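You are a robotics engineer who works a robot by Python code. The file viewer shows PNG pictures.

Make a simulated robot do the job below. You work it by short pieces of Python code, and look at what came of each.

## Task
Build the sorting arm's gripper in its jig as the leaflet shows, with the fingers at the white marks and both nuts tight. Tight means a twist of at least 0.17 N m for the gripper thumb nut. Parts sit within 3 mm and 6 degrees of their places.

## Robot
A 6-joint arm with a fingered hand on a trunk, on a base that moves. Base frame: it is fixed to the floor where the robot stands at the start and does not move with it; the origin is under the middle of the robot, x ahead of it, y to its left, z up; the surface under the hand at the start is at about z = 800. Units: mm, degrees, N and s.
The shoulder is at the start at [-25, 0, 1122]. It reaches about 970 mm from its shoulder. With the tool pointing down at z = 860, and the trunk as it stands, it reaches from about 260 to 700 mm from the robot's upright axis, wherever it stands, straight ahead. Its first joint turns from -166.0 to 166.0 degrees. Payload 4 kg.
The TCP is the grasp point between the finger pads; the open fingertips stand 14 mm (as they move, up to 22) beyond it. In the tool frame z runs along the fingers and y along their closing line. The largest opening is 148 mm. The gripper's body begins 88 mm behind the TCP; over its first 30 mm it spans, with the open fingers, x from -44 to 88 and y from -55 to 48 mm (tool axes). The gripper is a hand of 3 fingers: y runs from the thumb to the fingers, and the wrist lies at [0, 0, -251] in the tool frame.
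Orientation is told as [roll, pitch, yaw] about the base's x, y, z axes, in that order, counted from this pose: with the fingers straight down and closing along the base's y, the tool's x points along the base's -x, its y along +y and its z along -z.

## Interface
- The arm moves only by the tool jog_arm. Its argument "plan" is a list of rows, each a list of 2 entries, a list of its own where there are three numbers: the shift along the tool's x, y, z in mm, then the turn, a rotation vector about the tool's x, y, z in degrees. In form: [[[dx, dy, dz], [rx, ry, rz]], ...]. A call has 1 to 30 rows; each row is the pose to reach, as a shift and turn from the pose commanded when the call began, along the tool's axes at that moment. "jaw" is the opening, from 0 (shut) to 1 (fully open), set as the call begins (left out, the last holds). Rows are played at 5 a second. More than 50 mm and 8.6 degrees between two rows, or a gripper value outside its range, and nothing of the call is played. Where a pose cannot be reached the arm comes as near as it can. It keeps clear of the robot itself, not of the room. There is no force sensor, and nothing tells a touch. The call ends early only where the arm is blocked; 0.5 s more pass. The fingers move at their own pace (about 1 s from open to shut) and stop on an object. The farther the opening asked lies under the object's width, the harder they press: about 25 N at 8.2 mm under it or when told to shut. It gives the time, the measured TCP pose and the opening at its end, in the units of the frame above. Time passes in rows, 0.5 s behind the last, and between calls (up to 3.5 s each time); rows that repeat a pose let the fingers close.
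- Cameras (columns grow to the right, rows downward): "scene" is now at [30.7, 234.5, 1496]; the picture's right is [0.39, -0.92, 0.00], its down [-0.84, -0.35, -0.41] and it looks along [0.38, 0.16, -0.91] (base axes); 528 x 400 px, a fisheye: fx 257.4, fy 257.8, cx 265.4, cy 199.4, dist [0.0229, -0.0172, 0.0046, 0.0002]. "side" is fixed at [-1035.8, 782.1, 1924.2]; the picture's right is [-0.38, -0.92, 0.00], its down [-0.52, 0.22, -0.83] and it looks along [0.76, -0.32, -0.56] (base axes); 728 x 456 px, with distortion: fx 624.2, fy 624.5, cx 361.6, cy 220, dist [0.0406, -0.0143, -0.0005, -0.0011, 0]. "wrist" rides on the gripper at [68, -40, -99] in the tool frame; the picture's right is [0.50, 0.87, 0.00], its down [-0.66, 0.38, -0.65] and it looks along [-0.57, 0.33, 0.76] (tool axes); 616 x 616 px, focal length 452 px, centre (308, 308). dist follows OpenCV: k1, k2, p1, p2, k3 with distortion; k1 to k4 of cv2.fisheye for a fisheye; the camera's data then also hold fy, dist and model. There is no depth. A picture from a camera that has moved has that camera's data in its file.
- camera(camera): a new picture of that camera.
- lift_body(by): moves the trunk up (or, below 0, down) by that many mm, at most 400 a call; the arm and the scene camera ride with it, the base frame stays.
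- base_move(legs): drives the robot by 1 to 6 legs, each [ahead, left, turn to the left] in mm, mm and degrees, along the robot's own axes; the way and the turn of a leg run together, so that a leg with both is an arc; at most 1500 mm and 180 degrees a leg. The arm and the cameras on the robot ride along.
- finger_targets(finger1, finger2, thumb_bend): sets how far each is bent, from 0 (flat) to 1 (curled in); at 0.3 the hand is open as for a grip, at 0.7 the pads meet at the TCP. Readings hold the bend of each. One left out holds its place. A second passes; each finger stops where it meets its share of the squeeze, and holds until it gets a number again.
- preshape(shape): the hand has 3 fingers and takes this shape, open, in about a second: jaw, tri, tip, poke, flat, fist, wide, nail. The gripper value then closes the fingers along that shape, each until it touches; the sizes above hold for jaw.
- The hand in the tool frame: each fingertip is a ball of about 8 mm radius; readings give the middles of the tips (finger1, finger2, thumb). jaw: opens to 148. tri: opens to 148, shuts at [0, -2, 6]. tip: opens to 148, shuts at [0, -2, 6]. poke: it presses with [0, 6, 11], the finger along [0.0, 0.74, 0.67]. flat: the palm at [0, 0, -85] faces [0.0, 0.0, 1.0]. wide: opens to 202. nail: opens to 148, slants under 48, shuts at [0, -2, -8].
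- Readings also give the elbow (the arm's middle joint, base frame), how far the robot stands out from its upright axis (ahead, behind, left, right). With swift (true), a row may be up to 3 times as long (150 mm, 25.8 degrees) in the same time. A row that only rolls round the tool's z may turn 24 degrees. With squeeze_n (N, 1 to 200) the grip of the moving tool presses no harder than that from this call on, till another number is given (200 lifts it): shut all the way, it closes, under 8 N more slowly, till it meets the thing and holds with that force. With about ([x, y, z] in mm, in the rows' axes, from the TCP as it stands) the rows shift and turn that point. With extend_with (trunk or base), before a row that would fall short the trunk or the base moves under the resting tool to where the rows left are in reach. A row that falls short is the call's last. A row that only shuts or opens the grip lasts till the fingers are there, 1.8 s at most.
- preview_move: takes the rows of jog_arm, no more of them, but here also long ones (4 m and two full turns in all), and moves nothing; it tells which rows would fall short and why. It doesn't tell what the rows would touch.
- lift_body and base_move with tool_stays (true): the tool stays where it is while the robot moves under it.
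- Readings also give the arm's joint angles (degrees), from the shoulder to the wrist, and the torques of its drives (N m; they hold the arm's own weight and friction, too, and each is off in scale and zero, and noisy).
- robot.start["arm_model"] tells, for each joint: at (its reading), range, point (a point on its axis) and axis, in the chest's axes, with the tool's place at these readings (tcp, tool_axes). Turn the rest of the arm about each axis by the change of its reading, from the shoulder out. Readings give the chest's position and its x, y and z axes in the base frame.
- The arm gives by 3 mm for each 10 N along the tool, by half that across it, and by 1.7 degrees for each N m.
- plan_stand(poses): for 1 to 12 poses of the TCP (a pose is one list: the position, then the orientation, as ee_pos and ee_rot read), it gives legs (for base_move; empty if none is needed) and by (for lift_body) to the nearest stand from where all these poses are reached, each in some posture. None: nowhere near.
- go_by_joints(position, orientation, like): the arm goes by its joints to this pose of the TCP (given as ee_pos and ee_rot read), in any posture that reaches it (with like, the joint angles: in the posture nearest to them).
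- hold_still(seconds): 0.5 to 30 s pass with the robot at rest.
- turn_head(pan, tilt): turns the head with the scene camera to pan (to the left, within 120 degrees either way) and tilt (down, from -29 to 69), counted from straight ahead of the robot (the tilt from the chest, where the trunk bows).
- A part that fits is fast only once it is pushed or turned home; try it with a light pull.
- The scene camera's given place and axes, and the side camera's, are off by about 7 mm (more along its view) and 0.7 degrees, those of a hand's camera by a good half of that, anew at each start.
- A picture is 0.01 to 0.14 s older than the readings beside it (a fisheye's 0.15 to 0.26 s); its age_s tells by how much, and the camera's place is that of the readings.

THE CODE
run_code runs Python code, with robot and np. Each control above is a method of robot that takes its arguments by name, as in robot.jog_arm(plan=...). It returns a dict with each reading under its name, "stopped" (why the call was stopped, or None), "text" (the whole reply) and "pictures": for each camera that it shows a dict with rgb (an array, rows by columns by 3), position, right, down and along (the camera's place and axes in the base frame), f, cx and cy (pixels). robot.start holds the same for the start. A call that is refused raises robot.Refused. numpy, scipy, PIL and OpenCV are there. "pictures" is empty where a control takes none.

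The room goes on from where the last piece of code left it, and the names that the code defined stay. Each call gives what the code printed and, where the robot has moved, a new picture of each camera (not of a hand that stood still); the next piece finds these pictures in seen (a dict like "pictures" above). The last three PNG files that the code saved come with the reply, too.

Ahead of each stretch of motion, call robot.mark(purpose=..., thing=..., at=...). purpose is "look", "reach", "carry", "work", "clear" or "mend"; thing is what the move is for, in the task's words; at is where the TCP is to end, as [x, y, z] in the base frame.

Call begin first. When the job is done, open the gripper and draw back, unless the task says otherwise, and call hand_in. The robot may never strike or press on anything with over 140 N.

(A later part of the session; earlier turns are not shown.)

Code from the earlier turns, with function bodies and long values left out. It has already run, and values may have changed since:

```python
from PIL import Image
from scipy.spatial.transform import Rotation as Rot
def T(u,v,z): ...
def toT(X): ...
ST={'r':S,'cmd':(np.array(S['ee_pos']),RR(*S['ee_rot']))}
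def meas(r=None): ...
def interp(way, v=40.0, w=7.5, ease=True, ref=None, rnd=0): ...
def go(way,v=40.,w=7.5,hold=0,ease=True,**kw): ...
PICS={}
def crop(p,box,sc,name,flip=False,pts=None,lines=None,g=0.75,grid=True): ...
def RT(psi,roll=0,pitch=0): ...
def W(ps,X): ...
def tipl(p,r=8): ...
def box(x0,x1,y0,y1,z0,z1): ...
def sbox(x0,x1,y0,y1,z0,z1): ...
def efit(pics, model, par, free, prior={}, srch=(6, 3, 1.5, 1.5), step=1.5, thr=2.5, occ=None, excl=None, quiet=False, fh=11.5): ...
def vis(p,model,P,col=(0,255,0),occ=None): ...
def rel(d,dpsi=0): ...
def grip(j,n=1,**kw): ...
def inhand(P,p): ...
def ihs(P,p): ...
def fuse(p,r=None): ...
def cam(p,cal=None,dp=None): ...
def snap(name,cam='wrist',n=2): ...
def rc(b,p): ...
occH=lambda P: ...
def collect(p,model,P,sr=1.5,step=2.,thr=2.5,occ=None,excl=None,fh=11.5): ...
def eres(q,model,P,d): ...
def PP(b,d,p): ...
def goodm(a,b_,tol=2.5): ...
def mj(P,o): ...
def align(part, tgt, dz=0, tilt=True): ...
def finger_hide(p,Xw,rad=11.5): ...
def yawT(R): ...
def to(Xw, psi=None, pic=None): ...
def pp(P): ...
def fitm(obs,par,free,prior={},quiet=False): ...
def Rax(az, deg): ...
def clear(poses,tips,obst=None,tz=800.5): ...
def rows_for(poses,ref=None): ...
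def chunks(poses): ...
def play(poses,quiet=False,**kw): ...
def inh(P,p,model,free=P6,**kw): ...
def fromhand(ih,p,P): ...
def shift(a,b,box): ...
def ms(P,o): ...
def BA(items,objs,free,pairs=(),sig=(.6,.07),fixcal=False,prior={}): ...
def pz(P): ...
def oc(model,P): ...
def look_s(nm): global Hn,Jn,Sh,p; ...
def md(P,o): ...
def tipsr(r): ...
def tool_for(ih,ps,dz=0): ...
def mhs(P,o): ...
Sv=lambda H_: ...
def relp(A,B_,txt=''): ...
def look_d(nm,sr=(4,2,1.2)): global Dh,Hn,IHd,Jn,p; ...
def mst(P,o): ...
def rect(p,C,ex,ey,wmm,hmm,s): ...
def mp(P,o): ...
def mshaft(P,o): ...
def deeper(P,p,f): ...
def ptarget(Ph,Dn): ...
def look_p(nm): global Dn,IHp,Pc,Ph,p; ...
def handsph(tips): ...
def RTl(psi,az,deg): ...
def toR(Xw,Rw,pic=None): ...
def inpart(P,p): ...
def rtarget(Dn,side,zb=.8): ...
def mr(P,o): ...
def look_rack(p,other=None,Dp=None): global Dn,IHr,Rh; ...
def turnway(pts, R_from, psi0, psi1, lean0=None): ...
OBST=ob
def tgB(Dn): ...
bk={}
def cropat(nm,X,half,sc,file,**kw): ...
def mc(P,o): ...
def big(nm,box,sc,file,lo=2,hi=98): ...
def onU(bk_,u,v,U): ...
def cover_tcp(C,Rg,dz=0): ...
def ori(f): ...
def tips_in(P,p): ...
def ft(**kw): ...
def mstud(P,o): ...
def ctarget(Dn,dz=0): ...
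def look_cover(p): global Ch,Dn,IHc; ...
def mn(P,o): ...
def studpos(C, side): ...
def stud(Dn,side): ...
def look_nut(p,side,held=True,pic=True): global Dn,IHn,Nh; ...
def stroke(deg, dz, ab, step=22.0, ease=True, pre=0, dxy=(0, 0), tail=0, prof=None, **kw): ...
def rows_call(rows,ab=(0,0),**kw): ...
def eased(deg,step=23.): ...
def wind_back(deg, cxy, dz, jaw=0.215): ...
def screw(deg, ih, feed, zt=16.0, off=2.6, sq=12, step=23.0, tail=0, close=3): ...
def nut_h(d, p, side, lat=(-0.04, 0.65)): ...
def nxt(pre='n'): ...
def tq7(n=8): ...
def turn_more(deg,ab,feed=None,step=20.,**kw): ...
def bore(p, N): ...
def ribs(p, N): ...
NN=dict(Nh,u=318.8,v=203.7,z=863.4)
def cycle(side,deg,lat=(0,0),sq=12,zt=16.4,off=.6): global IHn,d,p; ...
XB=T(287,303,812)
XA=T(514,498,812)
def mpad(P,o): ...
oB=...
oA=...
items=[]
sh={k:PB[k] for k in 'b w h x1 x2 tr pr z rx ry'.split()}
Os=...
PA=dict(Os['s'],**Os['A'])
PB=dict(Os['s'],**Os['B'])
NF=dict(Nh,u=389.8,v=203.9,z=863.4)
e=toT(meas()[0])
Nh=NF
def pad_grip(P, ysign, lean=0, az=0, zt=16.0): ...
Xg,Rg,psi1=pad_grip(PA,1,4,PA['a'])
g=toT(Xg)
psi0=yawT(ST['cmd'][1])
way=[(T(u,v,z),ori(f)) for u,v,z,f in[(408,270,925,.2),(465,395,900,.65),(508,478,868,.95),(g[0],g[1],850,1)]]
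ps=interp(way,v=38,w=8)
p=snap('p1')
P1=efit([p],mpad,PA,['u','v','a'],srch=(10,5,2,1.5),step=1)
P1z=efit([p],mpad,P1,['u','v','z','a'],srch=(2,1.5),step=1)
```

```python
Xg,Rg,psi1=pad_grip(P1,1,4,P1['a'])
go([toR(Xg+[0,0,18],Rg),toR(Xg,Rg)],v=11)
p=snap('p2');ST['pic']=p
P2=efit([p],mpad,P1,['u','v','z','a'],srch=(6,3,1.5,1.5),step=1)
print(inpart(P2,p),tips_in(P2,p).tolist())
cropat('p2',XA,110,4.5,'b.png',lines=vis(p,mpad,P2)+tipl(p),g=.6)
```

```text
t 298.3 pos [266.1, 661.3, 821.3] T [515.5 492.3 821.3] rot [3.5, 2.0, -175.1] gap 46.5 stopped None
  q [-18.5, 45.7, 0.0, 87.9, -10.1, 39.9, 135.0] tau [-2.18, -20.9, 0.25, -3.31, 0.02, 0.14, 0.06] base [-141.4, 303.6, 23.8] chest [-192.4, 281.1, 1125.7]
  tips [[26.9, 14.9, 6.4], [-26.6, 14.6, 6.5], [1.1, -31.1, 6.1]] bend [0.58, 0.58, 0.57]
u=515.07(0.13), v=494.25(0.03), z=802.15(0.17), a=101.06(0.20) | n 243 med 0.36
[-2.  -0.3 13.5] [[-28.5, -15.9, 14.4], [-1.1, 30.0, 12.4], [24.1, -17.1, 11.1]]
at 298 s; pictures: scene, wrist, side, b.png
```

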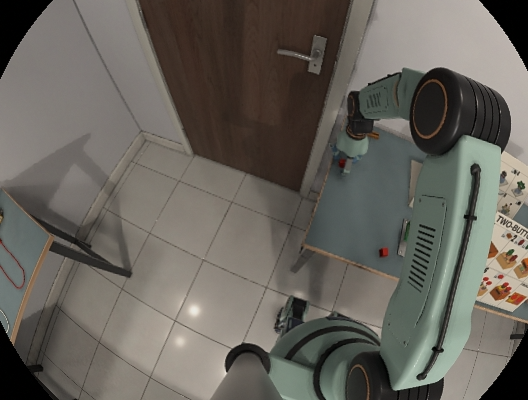

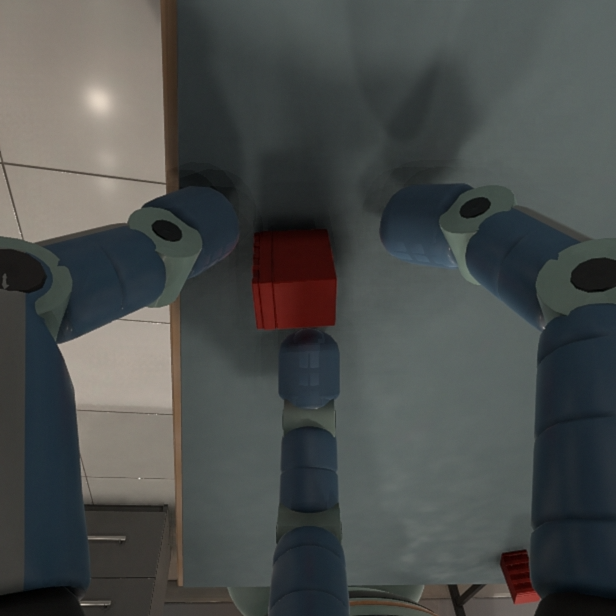

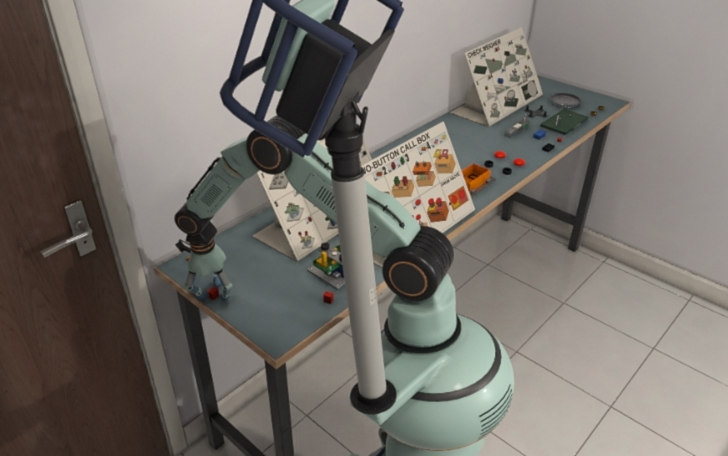

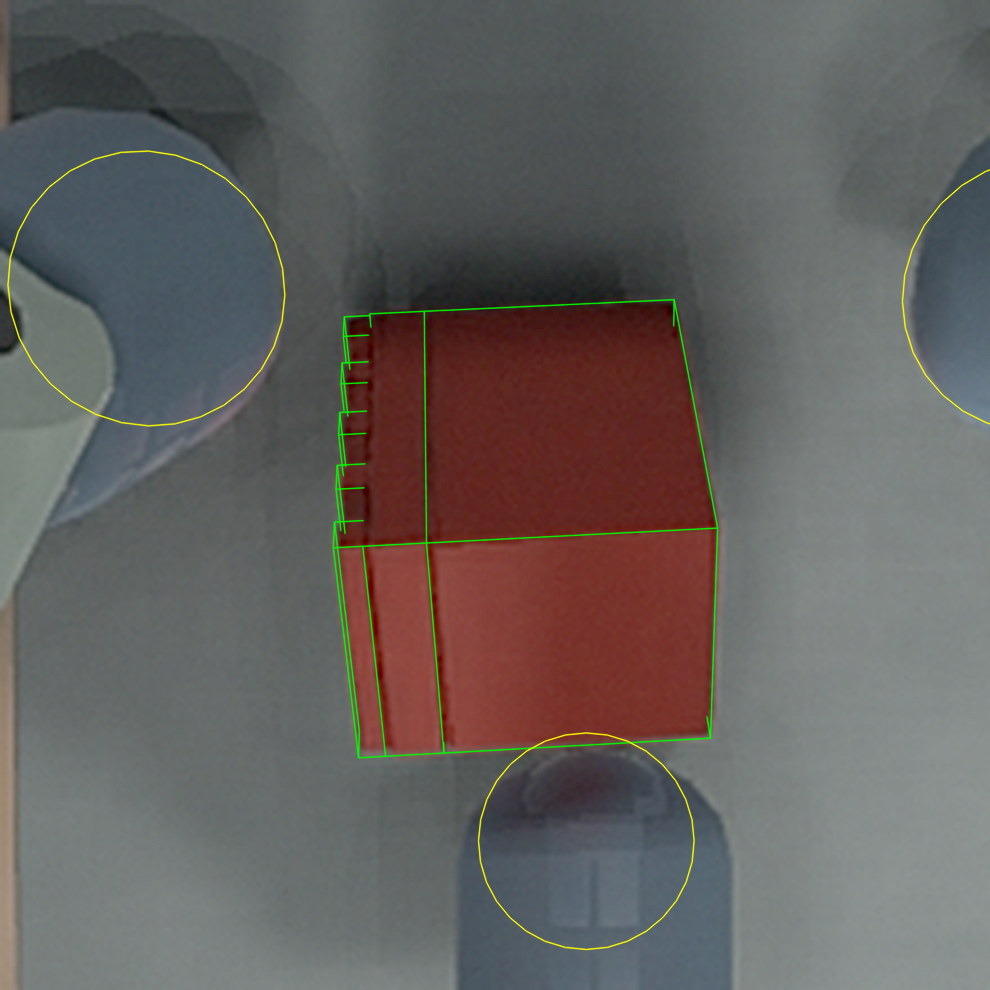

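```python
items=[]
for nm in ['n10','n11','v13','n8','s9','n17','j2']:
    Q=efit([PICS[nm]],mpad,PB,['u','v'],srch=(4,2,1.5),step=1,quiet=True)
    items.append((nm,'s+B',mpad,collect(PICS[nm],mpad,Q,sr=1.5,step=1)))
for nm in ['v3','v5','m4','p1','p2']:
    Q=efit([PICS[nm]],mpad,PA,['u','v','z'] if nm[0]=='p' else ['u','v'],srch=(4,2,1.5),step=1,quiet=True)
    items.append((nm,'s+A',mpad,collect(PICS[nm],mpad,Q,sr=1.5,step=.6 if nm[0]=='p' else 1)))
sh={k:PB[k] for k in 'b w h x1 x2 tr pr z rx ry'.split()}
cal_,dp_,Os=BA(items,{'s':sh,'A':{k:PA[k] for k in 'uva'},'B':{k:PB[k] for k in 'uva'}},{'s':['b','w','h','x1','x2','tr','pr','z'],'A':['u','v','a'],'B':['u','v','a']},fixcal=True,prior={('s','z'):(800.3,.2)})
PA=dict(Os['s'],**Os['A']);PB=dict(Os['s'],**Os['B'])
for nm in('p1','p2'):
    P2=efit([PICS[nm]],mpad,PA,['u','v','z','a'],srch=(4,2,1.5,1.5),step=.7)
P2f=efit([p],mpad,PA,['u','v','a'],srch=(4,2,1.5,1.5),step=.7)
print(inpart(P2,p),inpart(P2f,p))
cropat('p2',XA,70,7.5,'b.png',lines=vis(p,mpad,P2f),g=.6)
```

```text
cal [-0.56, 0.57, -0.8, 0.29, 0.14, 0.15] [0.0, 0.0, 0.0, 0.0, 0.0, 0.0] cost 215.1 3367 max dp 0.79
s.b=8.41(0.02), s.w=8.17(0.03), s.h=25.53(0.07), s.x1=12.08(0.04), s.x2=13.60(0.03), s.tr=2.52(0.08), s.pr=5.72(0.03), s.z=800.45(0.18), A.u=513.92(0.34), A.v=493.89(0.29), A.a=100.57(0.11), B.u=278.29(0.28), B.v=299.76(0.30), B.a=21.91(0.16)
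u=514.46(0.10), v=493.96(0.03), z=801.35(0.17), a=100.64(0.14) | n 516 med 0.22
u=514.69(0.10), v=494.16(0.02), z=801.51(0.13), a=101.11(0.15) | n 360 med 0.27
u=513.94(0.03), v=494.07(0.02), a=100.82(0.16) | n 359 med 0.42
[-2.  -0.7 14.1] [-2.  -1.5 15.2]
at 298 s; pictures: b.png
```

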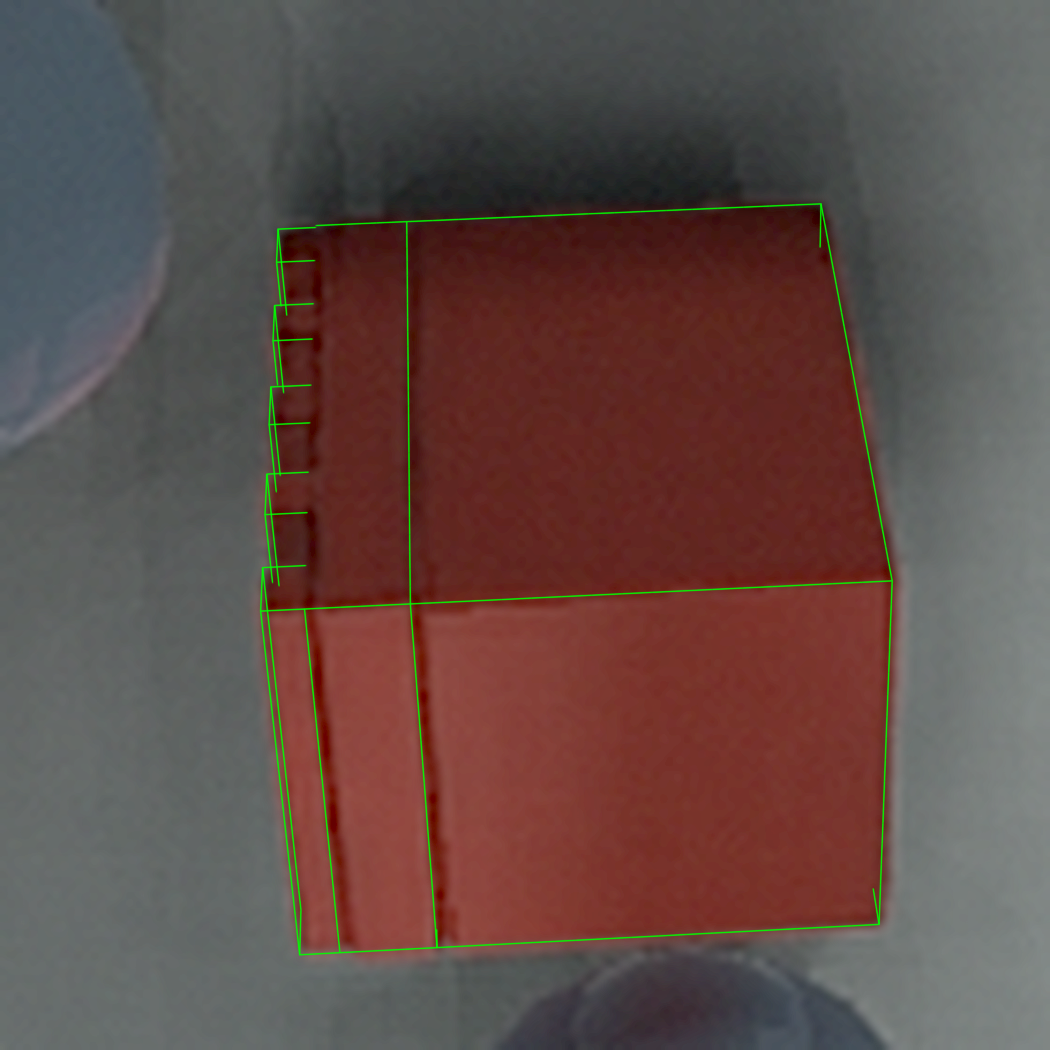

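```python
def mpad(P,o):
    b,w,h,x1,x2,tr=[P[k] for k in 'b w h x1 x2 tr'.split()];Ls=[]
    for z in(0,h): Ls.append(np.array([[x1-.8,-w,z],[-b,-w,z],[-b,w,z],[x1-.8,w,z]]))
    Ls+=[np.array([[-b,y,0],[-b,y,h]]) for y in(-w,w)]
    sol=[sbox(-b,x1,-w,w,0,h)]
    for k in range(5):
        z1=h-k*P['pr'];z0=z1-tr;sol.append(sbox(x1-.5,x2,-w,w,z0,z1))
        Ls+=[np.array([[x2,-w,z],[x2,w,z]]) for z in((z0,z1) if k else (z1,))]+[np.array([[x2,y,z0],[x2,y,z1]]) for y in(-w,w)]
    return Ls,sol
PA['b']=PB['b']=8.3
items=[]
for nm in ['n10','n11','v13','n8','s9','n17','j2']:
    Q=efit([PICS[nm]],mpad,PB,['u','v'],srch=(4,2,1.5),step=1,quiet=True)
    items.append((nm,'s+B',mpad,collect(PICS[nm],mpad,Q,sr=1.5,step=1)))
for nm in ['v3','v5','m4','p1','p2']:
    Q=efit([PICS[nm]],mpad,PA,['u','v','z'] if nm[0]=='p' else ['u','v'],srch=(4,2,1.5),step=1,quiet=True)
    items.append((nm,'s+A',mpad,collect(PICS[nm],mpad,Q,sr=1.5,step=.6 if nm[0]=='p' else 1)))
sh={k:PB[k] for k in 'b w h x1 x2 tr pr z rx ry'.split()}
cal_,dp_,Os=BA(items,{'s':sh,'A':{k:PA[k] for k in 'uva'},'B':{k:PB[k] for k in 'uva'}},{'s':['w','h','x2','tr','pr','z'],'A':['u','v','a'],'B':['u','v','a']},fixcal=True,prior={('s','z'):(800.3,.2)})
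PA=dict(Os['s'],**Os['A']);PB=dict(Os['s'],**Os['B'])
for nm in('p1','p2'):
    P2=efit([PICS[nm]],mpad,PA,['u','v','z','a'],srch=(4,2,1.5,1.5),step=.7)
P2f=efit([p],mpad,PA,['u','v','a'],srch=(4,2,1.5,1.5),step=.7)
print(inpart(P2,p),inpart(P2f,p))
cropat('p2',XA,70,7.5,'b.png',lines=vis(p,mpad,P2f)+[(W(pp(P2f),np.array([[8.3,-8.3,0],[8.3,-8.3,P2f['h']],[8.3,8.3,P2f['h']]])),(255,255,0))],g=.6)
```

```text
cal [-0.56, 0.57, -0.8, 0.29, 0.14, 0.15] [0.0, 0.0, 0.0, 0.0, 0.0, 0.0] cost 132.2 2388 max dp 0.7
s.w=8.21(0.03), s.h=25.55(0.07), s.x2=13.71(0.05), s.tr=2.70(0.11), s.pr=5.73(0.04), s.z=800.47(0.18), A.u=513.97(0.35), A.v=493.76(0.30), A.a=100.52(0.13), B.u=278.00(0.29), B.v=299.65(0.30), B.a=21.86(0.20)
u=514.34(0.11), v=493.79(0.03), z=801.13(0.19), a=100.47(0.15) | n 381 med 0.21
u=514.50(0.10), v=493.97(0.03), z=801.22(0.14), a=100.99(0.18) | n 225 med 0.23
u=513.98(0.04), v=493.83(0.04), a=101.03(0.29) | n 225 med 0.32
[-1.8 -0.9 14.4] [-1.8 -1.5 15.2]
at 298 s; pictures: b.png
```

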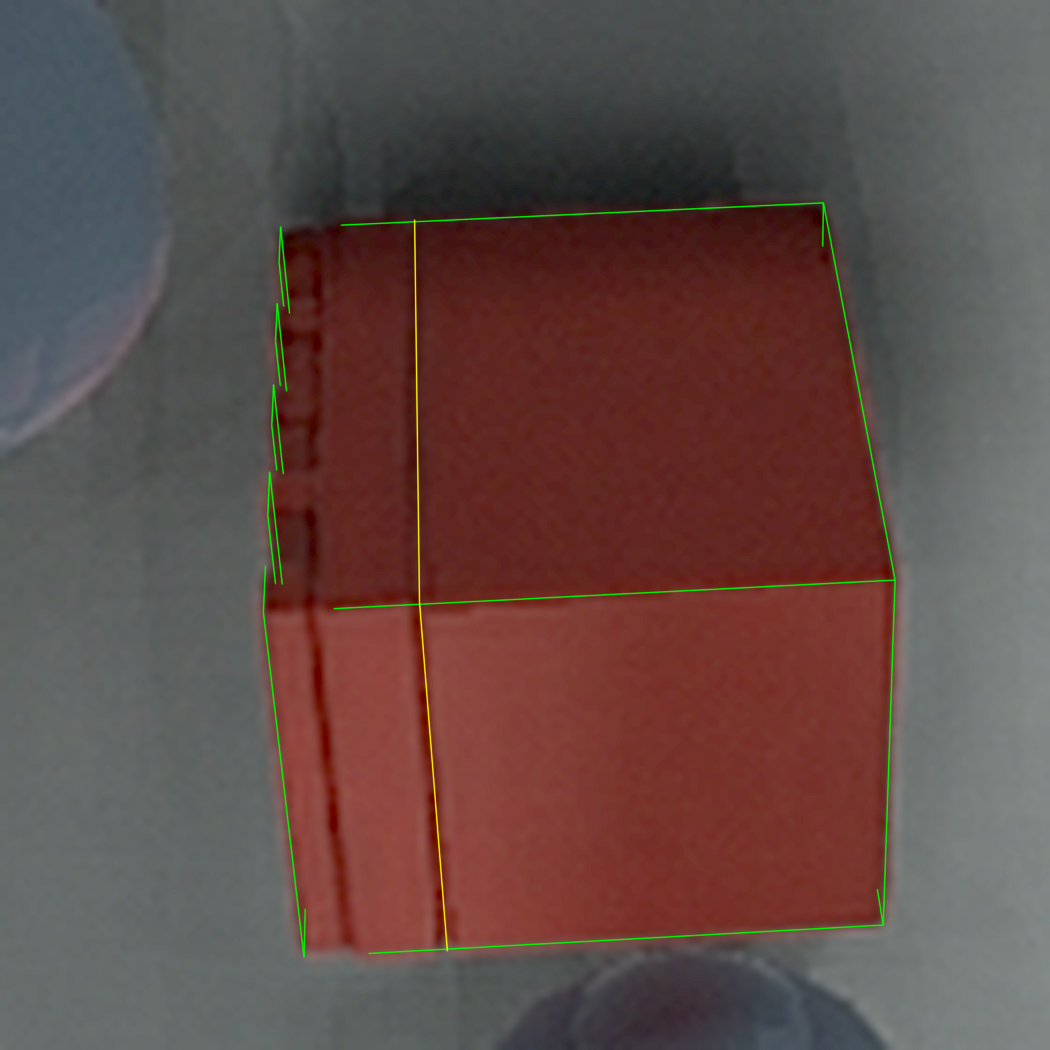

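```python
for P_ in(PA,PB):
    for k in 'b w h x1 x2 tr pr'.split(): P_[k]*=1.004
P2=efit([p],mpad,PA,['u','v','z','a'],srch=(4,2,1.5,1.5),step=.7)
dd=pp(P2)[1]@(np.array([2.3,-3.6,16])-inpart(P2,p))*.85
go([(ST['cmd'][0]+dd,ST['cmd'][1])],v=3,ease=False)
p=snap('p3');ST['pic']=p
P2=efit([p],mpad,P2,['u','v','z','a'],srch=(6,3,1.5,1.5),step=.7)
print(inpart(P2,p),tips_in(P2,p).tolist())
```

```text
u=514.21(0.10), v=493.90(0.03), z=800.78(0.14), a=101.00(0.18) | n 228 med 0.23
t 299.0 pos [266.8, 664.9, 822.2] T [517.6 495.3 822.2] rot [3.4, 2.1, -175.1] gap 46.5 stopped None
  q [-18.8, 46.0, 0.0, 87.1, -10.0, 40.4, 135.3] tau [-1.93, -21.03, 0.32, -3.22, 0.1, 0.2, -0.04] base [-141.4, 303.6, 23.8] chest [-192.4, 281.1, 1125.7]
  tips [[26.9, 14.9, 6.4], [-26.6, 14.6, 6.5], [1.1, -31.1, 6.1]] bend [0.58, 0.58, 0.57]
u=514.08(0.10), v=493.49(0.04), z=800.99(0.15), a=100.82(0.21) | n 233 med 0.25
[ 1.6 -4.  15.8] [[-24.9, -19.6, 16.8], [2.4, 26.3, 14.7], [27.7, -20.7, 13.4]]
at 299 s; pictures: scene, wrist, side
```

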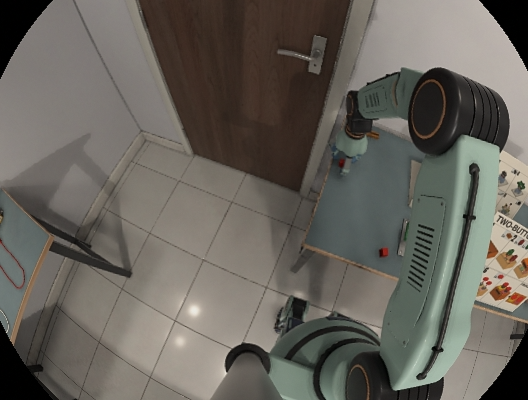

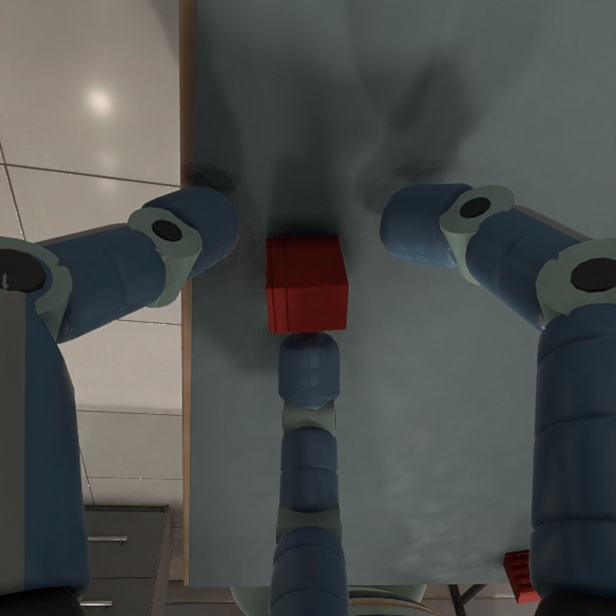

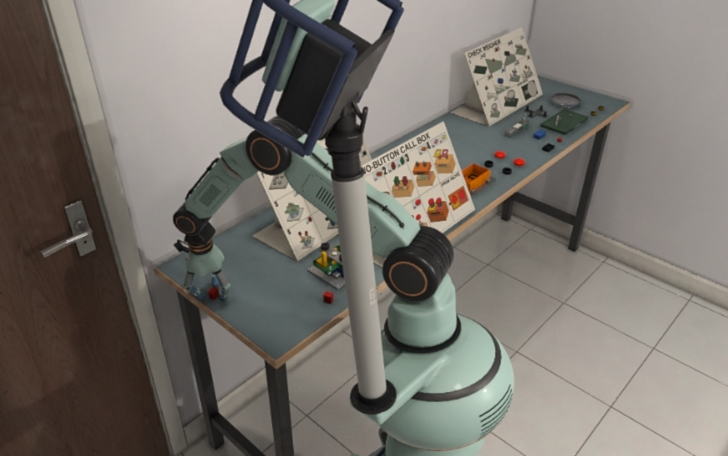

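```python
r=play([rel((-.1,.3,0))]*3,jaw=0,squeeze_n=14)
p=snap('p4');ST['pic']=p
Ph=efit([p],mpad,P2,['u','v','z','a','rx','ry'],srch=(8,4,2,1.5,1.5),step=.7,fh=10.5)
IHp=inhand(Ph,p);print(ihs(Ph,p),tips_in(Ph,p).tolist())
cropat('p4',XA,90,5.5,'b.png',lines=vis(p,mpad,Ph),g=.6)
```

```text
t 301.0 pos [265.2, 666.2, 822.6] T [516.7 497.1 822.6] rot [3.5, 2.0, -175.2] gap 20.0 stopped None
  q [-18.9, 46.0, 0.0, 87.2, -10.1, 40.4, 135.4] tau [-1.95, -21.51, 0.26, -3.35, 0.04, 0.18, 0.04] base [-141.4, 303.6, 23.8] chest [-192.4, 281.1, 1125.6]
  tips [[10.2, 4.0, 3.2], [-12.5, 9.3, 4.4], [0.1, -15.5, 4.3]] bend [0.7, 0.66, 0.65]
u=520.58(0.27), v=505.87(0.13), z=811.22(0.30), a=101.24(0.38), rx=0.25(0.31), ry=-24.49(0.31) | n 98 med 0.40
(array([  0.3, -10. ,  10.7]), array([-62.3, -14.3, -24.9])) [[-11.5, -1.3, 14.8], [-5.8, 20.9, 10.2], [7.3, -2.6, 3.3]]
at 301 s; pictures: scene, wrist, side, b.png
```

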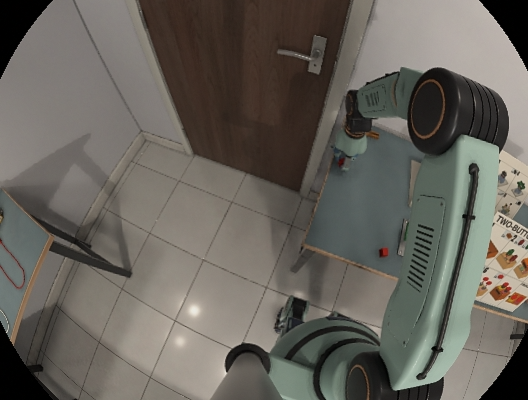

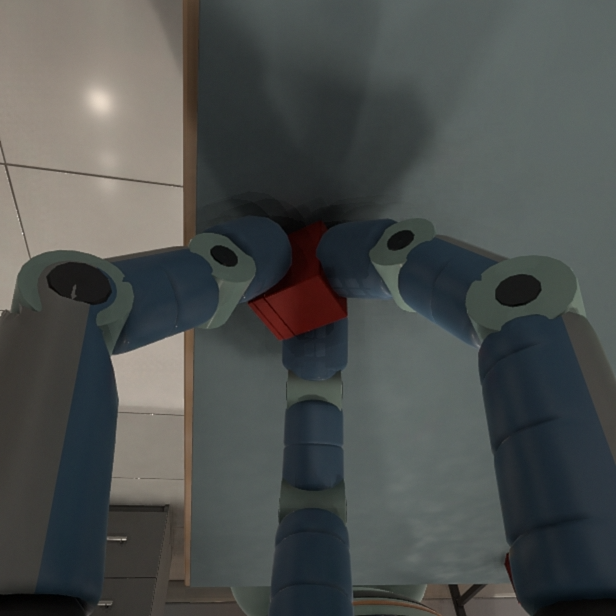

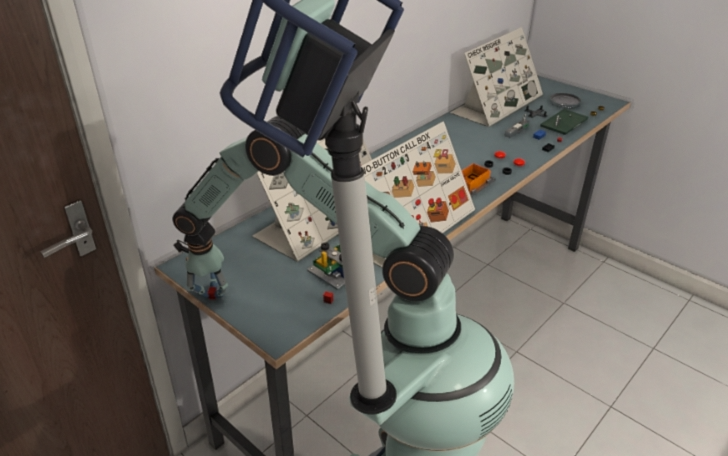

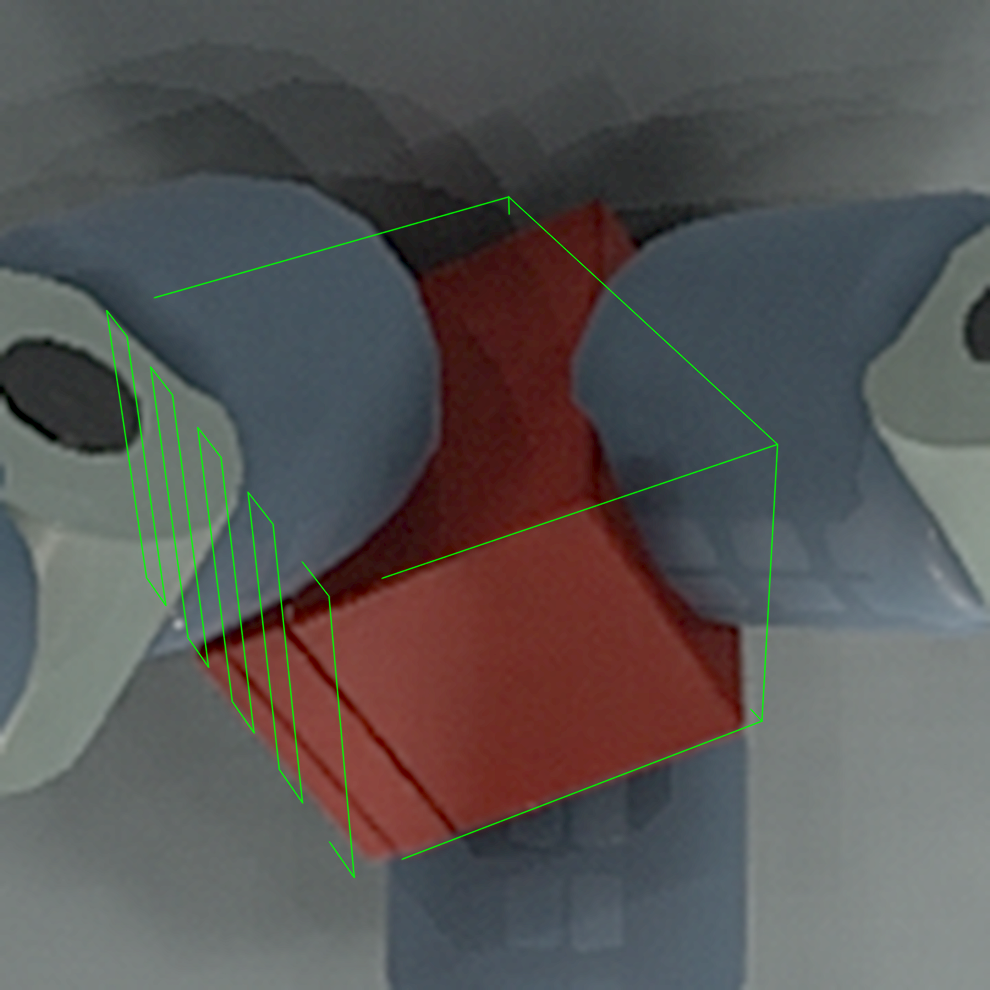

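```python
b_=cropat('p4',XA,90,5.5,'b.png',g=.6)
o_=PP(b_,{'(x2,-w,h)':(197,655),'(-b,-w,h)':(592,497),'(-b,w,h)':(743,722),'(x2,w,h)':(370,860),'(b,-w,h)':(290,625),'(b,w,h)':(456,833),'(-b,-w,0)':(600,200)},p)
Ph=fitm(o_,dict(P2,a=75,rx=0,ry=0),['u','v','z','a','rx','ry'])
Ph=efit([p],mpad,Ph,['u','v','z','a','rx','ry'],srch=(2,1.5,1.5),step=.5,fh=10.5)
IHp=inhand(Ph,p);print(ihs(Ph,p),tips_in(Ph,p).tolist())
cropat('p4',XA,90,5.5,'b.png',lines=vis(p,mpad,Ph),g=.6)
```

```text
u=516.44(0.28), v=495.66(0.14), z=802.36(0.33), a=129.08(0.29), rx=0.78(0.37), ry=6.17(0.33) rms 0.40 worst [(4, 1.0), (5, 0.8), (2, 0.7)]
u=517.74(0.19), v=495.41(0.06), z=803.72(0.20), a=130.49(0.22), rx=0.53(0.16), ry=7.90(0.21) | n 171 med 0.20
(array([ 0.9,  0.3, 18.9]), array([-30.1,   4.6,   0.9])) [[-11.1, -1.9, 14.8], [5.9, 14.1, 15.3], [7.4, -13.7, 14.8]]
at 301 s; pictures: b.png
```

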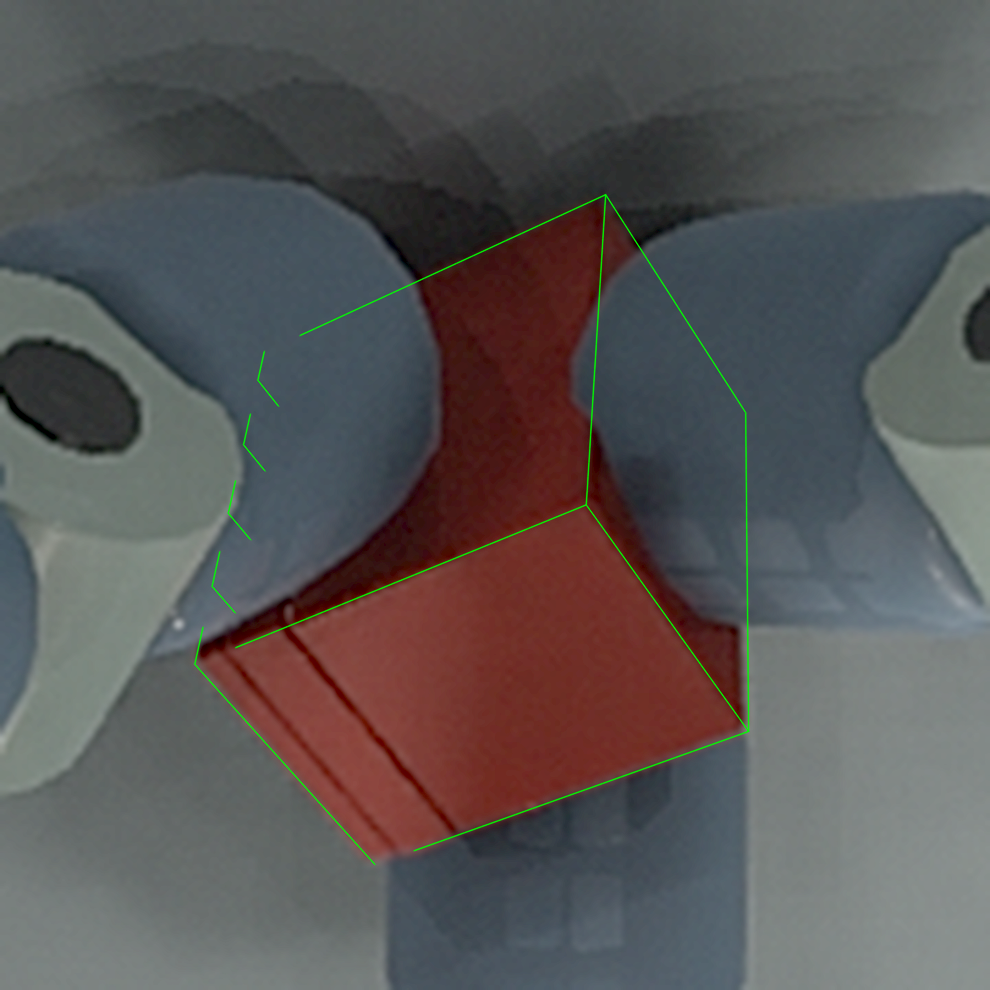

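```python
robot.mark(purpose='carry',thing='gripper pad',at=T(354.8,244.7,893).tolist())
go([rel((-2,-3,16))],v=7,ease=False)
p=snap('p5',n=3);ST['pic']=p
Ph=efit([p],mpad,fromhand(IHp,p,Ph),['u','v','z','a','rx','ry'],srch=(3,2,1.5,1.5),step=.5,fh=10.5)
IHp=inhand(Ph,p);print(ihs(Ph,p),tips_in(Ph,p).tolist())
b_=crop(cam(p),(225,200,385,360),6.5,'a.png',g=.6);crop(cam(p),(225,200,385,360),6.5,'b.png',lines=vis(p,mpad,Ph),g=.6)
```

```text
t 302.1 pos [263.6, 662.5, 837.0] T [513.7 494.4 837. ] rot [3.4, 2.1, -175.2] gap 20.0 stopped None
  q [-18.7, 43.8, 0.0, 88.6, -9.9, 41.1, 135.0] tau [-2.0, -21.27, 0.32, -3.45, 0.05, 0.22, 0.0] base [-141.4, 303.6, 23.8] chest [-192.4, 281.2, 1125.6]
  tips [[9.5, 5.5, 3.5], [-14.6, 7.7, 4.9], [0.1, -15.5, 4.3]] bend [0.7, 0.66, 0.65]
u=514.33(0.15), v=493.35(0.07), z=818.04(0.17), a=128.06(0.20), rx=1.07(0.13), ry=7.89(0.20) | n 204 med 0.14
(array([ 0. , -0.1, 19.1]), array([-32.5,   4. ,   1.7])) [[-12.2, -0.5, 14.8], [7.1, 14.3, 15.0], [7.0, -13.2, 15.2]]
at 302 s; pictures: scene, wrist, side, a.png, b.png
```

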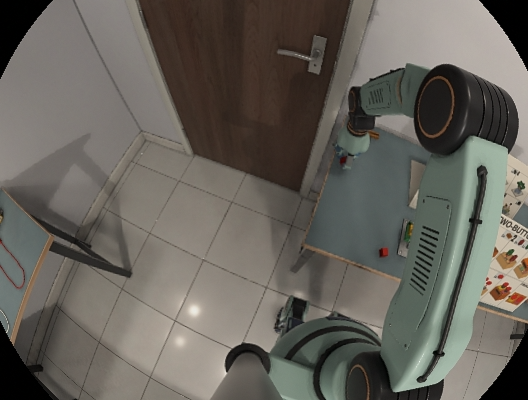

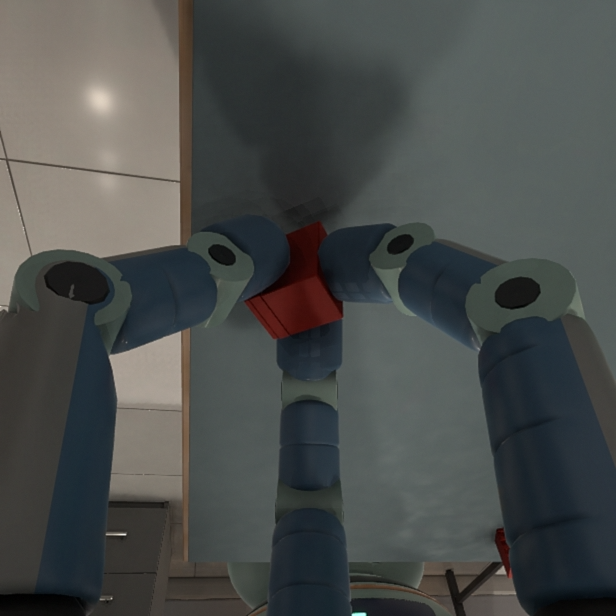

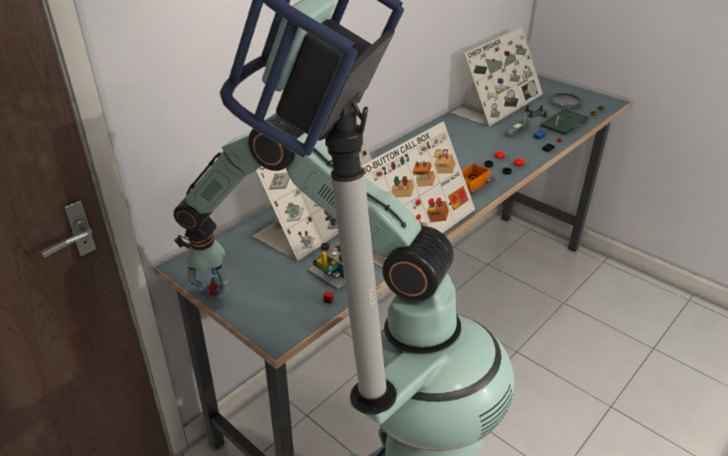

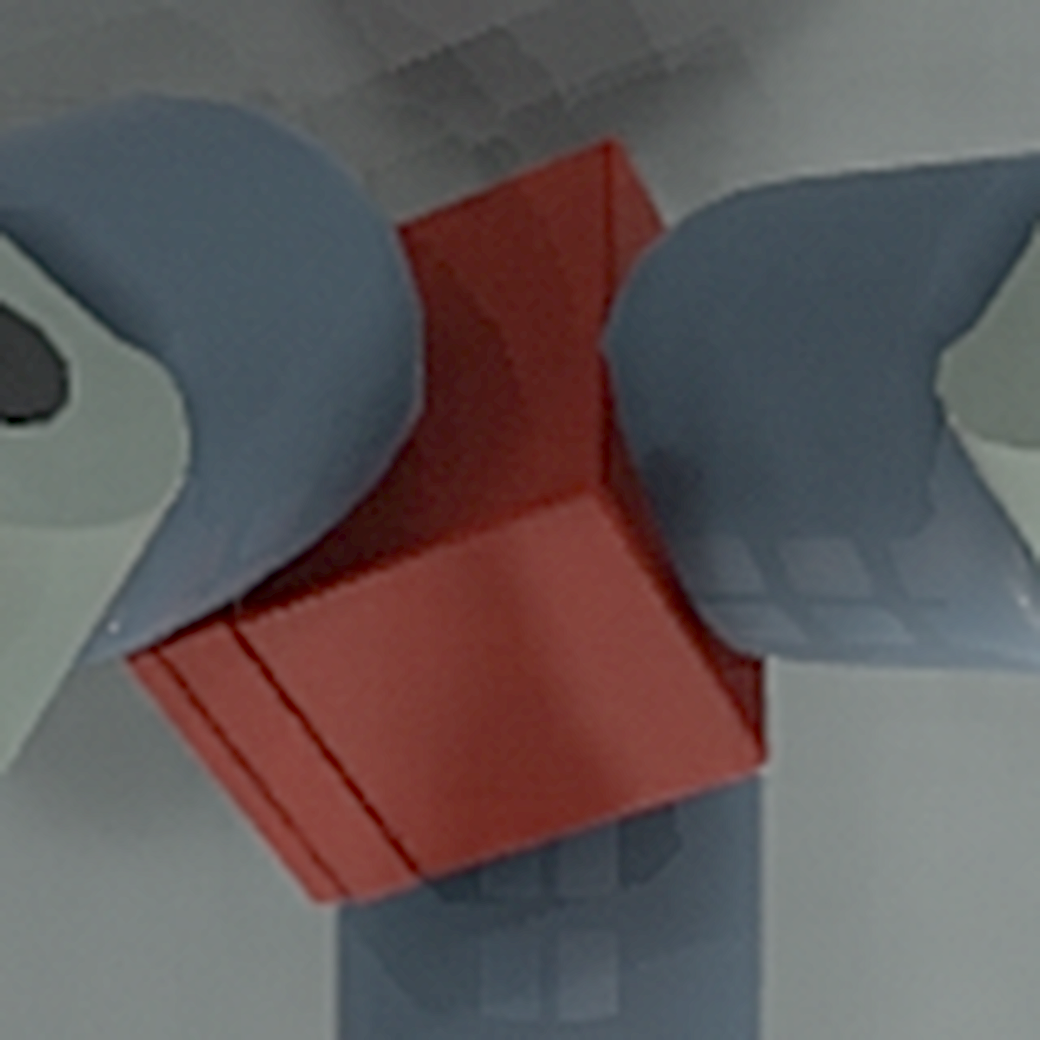

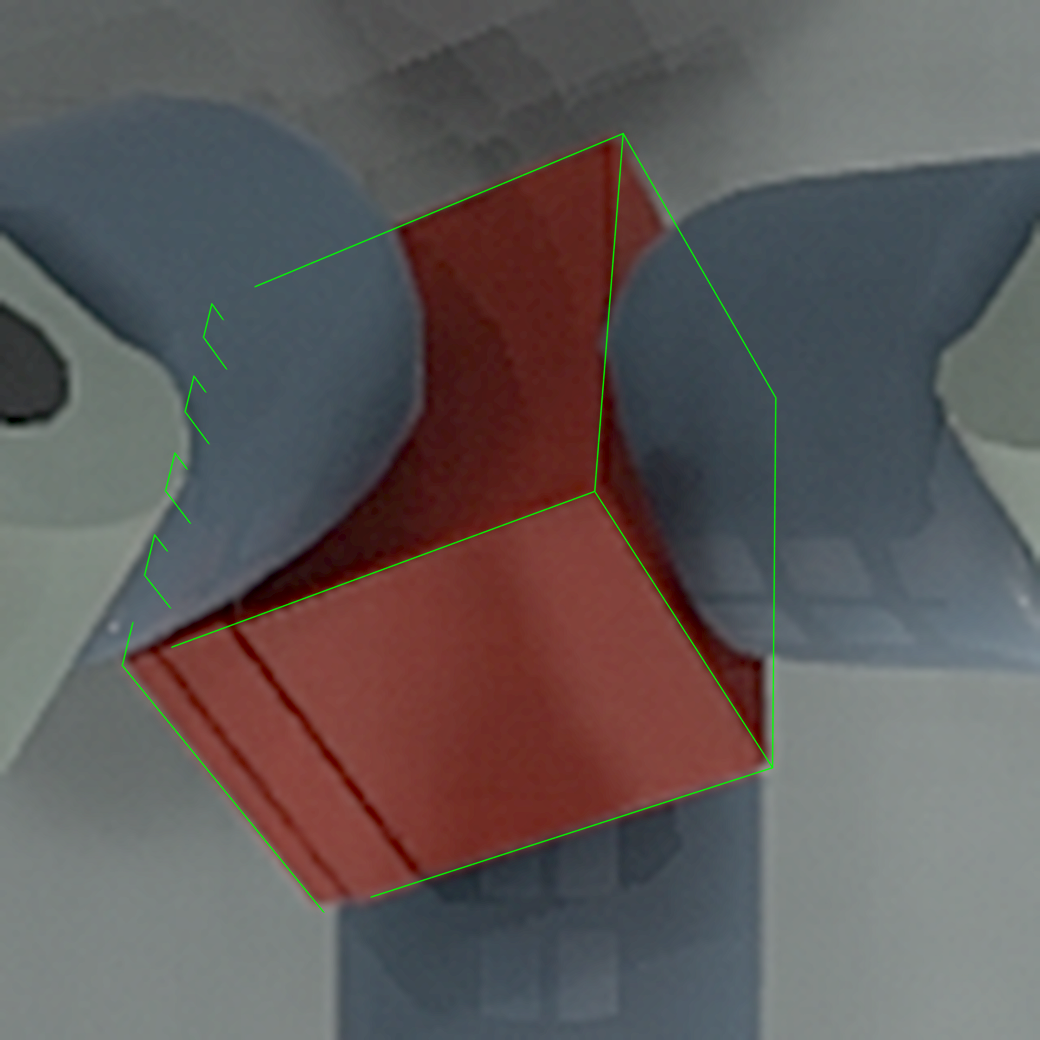

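```python
import inspect
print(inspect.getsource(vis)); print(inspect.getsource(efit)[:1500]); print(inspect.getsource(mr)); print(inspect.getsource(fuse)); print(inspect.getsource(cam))
p=PICS['p5']
Image.fromarray(p['rgb']).save('a.png')
b_=crop(cam(p),(225,200,385,360),6.5,'b.png')
```

```text
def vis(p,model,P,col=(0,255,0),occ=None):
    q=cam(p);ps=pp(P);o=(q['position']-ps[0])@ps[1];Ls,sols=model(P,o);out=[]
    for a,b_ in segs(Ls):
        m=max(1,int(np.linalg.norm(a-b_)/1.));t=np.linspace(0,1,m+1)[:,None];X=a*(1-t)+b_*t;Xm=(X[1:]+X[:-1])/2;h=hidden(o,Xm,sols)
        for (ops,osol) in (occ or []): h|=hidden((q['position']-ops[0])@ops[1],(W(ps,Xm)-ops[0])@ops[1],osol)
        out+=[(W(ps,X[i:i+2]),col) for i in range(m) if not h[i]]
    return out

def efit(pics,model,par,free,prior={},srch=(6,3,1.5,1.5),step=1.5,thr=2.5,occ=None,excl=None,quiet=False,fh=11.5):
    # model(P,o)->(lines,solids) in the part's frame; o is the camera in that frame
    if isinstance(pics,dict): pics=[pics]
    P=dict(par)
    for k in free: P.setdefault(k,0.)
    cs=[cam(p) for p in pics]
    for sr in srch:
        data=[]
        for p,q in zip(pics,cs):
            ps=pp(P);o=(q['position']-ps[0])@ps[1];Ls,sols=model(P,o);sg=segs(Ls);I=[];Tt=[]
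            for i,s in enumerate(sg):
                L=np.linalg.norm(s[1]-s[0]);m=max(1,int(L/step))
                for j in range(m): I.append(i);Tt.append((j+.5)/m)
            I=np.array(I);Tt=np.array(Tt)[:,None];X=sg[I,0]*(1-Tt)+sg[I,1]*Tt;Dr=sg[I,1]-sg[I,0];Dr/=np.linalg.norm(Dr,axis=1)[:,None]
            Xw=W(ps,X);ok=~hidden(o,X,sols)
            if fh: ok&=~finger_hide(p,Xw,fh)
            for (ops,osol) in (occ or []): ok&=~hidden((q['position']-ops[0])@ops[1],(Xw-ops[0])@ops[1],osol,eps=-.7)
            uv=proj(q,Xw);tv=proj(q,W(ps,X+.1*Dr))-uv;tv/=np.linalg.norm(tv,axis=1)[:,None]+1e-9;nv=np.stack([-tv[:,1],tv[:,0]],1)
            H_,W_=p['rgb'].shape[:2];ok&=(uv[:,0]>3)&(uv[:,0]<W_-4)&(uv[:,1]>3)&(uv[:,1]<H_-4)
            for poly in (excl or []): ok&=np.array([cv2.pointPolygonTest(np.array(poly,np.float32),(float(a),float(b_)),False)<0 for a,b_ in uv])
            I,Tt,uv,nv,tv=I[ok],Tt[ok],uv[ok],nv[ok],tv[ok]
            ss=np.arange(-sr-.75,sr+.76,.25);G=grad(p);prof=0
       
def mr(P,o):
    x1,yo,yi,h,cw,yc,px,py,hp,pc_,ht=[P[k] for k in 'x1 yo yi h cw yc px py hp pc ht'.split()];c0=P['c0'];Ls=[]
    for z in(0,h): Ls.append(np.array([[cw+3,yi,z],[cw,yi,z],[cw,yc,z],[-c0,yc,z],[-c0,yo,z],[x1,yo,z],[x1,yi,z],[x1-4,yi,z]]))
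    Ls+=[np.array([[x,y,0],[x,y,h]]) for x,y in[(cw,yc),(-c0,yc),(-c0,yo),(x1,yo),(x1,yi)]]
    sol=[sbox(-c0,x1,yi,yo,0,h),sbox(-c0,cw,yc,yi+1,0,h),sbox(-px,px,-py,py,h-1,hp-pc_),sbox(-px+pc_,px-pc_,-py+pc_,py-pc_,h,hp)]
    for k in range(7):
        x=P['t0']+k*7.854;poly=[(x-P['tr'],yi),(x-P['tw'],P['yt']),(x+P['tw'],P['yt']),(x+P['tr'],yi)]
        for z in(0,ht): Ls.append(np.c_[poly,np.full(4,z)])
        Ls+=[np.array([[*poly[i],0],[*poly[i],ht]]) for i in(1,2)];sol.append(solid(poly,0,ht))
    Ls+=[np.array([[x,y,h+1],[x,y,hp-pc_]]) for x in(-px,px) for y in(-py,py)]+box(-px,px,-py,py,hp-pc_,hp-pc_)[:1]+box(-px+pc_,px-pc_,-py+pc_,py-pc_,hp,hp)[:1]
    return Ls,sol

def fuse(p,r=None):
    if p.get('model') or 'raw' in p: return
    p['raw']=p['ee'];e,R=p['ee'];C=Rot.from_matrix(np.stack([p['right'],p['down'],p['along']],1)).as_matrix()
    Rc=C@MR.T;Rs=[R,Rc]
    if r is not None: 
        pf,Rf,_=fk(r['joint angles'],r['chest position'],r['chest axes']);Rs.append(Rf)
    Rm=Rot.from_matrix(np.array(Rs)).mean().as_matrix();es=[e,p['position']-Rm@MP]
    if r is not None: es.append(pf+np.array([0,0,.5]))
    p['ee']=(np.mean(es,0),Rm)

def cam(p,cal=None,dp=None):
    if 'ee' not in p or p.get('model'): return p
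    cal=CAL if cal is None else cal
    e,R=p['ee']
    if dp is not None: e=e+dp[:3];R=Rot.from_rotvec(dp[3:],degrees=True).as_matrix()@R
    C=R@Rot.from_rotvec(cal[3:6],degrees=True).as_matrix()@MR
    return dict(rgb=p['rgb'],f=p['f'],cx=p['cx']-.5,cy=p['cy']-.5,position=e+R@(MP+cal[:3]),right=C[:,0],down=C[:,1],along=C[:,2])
at 302 s; pictures: a.png, b.png
```

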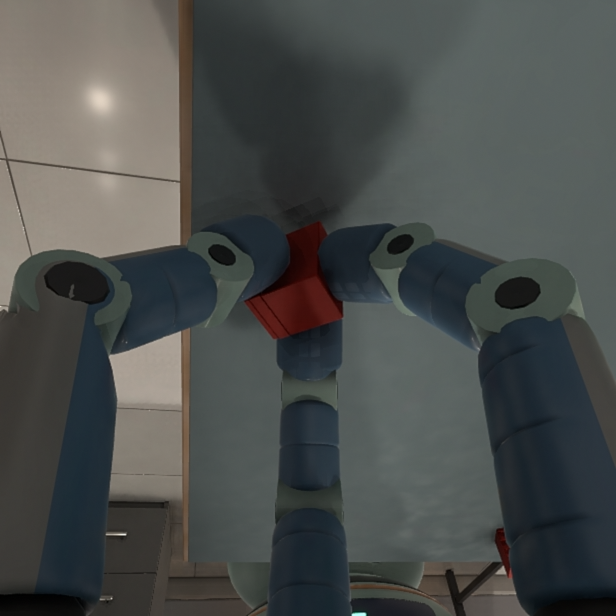

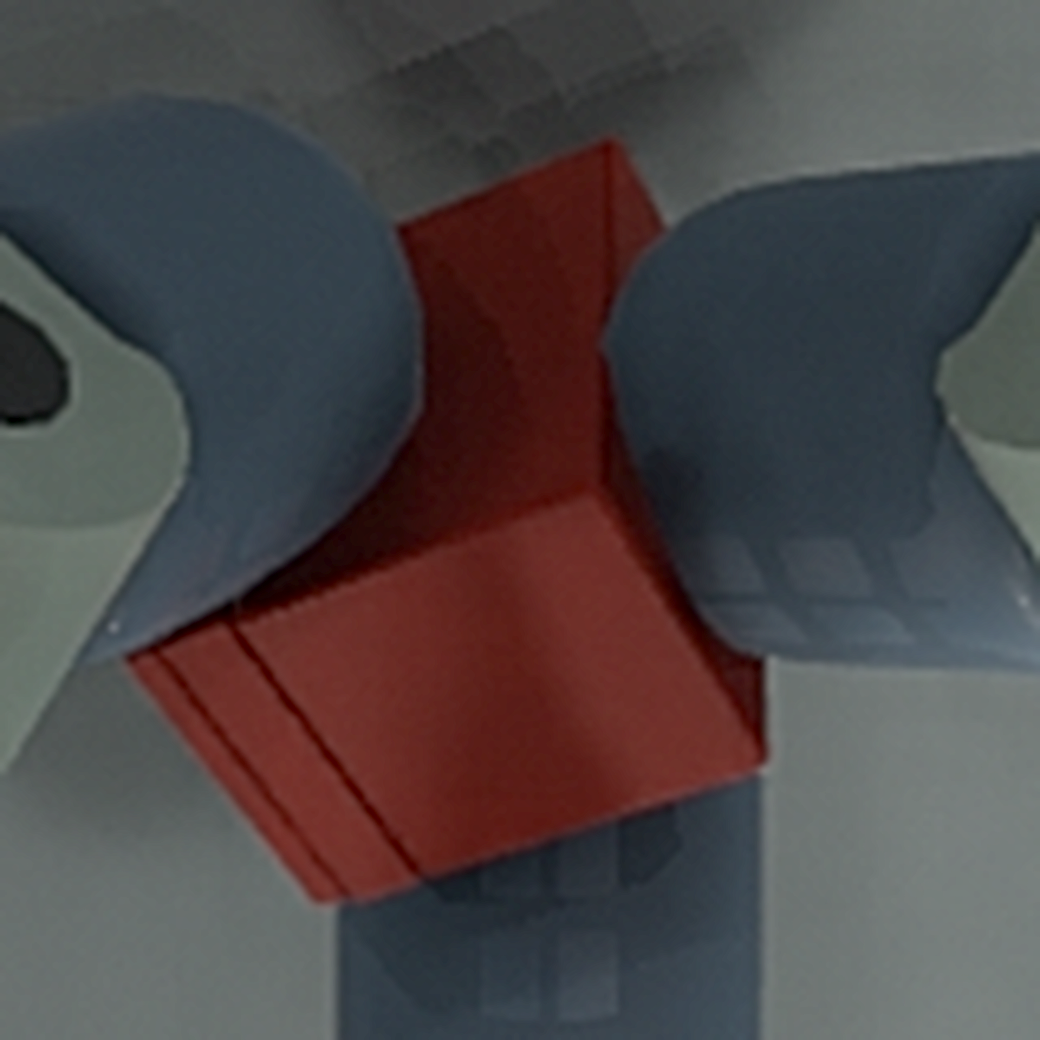

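```python
ob=PP(b_,{'(x2,-w,h)':(125,658),'(-b,-w,h)':(597,488),'(-b,w,h)':(768,766),'(x2,w,h)':(316,906),'(b,-w,h)':(232,621),'(b,w,h)':(421,878),'(-b,-w,0)':(614,137)},p)
Pq=fitm(ob,Ph,['u','v','z','a','rx','ry'])
print(ihs(Pq,p),ihs(Ph,p))
Pq2=fitm(ob,Pq,['u','v','z','a','rx','ry','b','x2'],prior={'b':(8.3,.2)})
print(tips_in(Pq,p),tips_in(Ph,p))
crop(cam(p),(225,200,385,360),6.5,'b.png',lines=vis(p,mpad,Pq)+vis(p,mpad,Ph,(255,255,0)))
```

```text
u=513.55(0.20), v=493.70(0.10), z=817.17(0.24), a=126.84(0.20), rx=0.86(0.25), ry=6.80(0.23) rms 0.28 worst [(0, 0.6), (5, 0.5), (3, 0.4)]
(array([-0.8, -0.3, 20. ]), array([-33.6,   3.1,   1.1])) (array([ 0. , -0.1, 19.1]), array([-32.5,   4. ,   1.7]))
u=513.77(0.19), v=493.85(0.09), z=817.53(0.25), a=126.66(0.16), rx=0.85(0.18), ry=6.65(0.17), b=8.33(0.04), x2=13.53(0.07) rms 0.20 worst [(3, 0.5), (5, 0.3), (2, 0.3)]
[[-12.7  -1.2  15.8]
 [  6.2  14.   15.6]
 [  6.8 -13.4  15.9]] [[-12.2  -0.5  14.8]
 [  7.1  14.3  15. ]
 [  7.  -13.2  15.2]]
at 302 s; pictures: b.png
```

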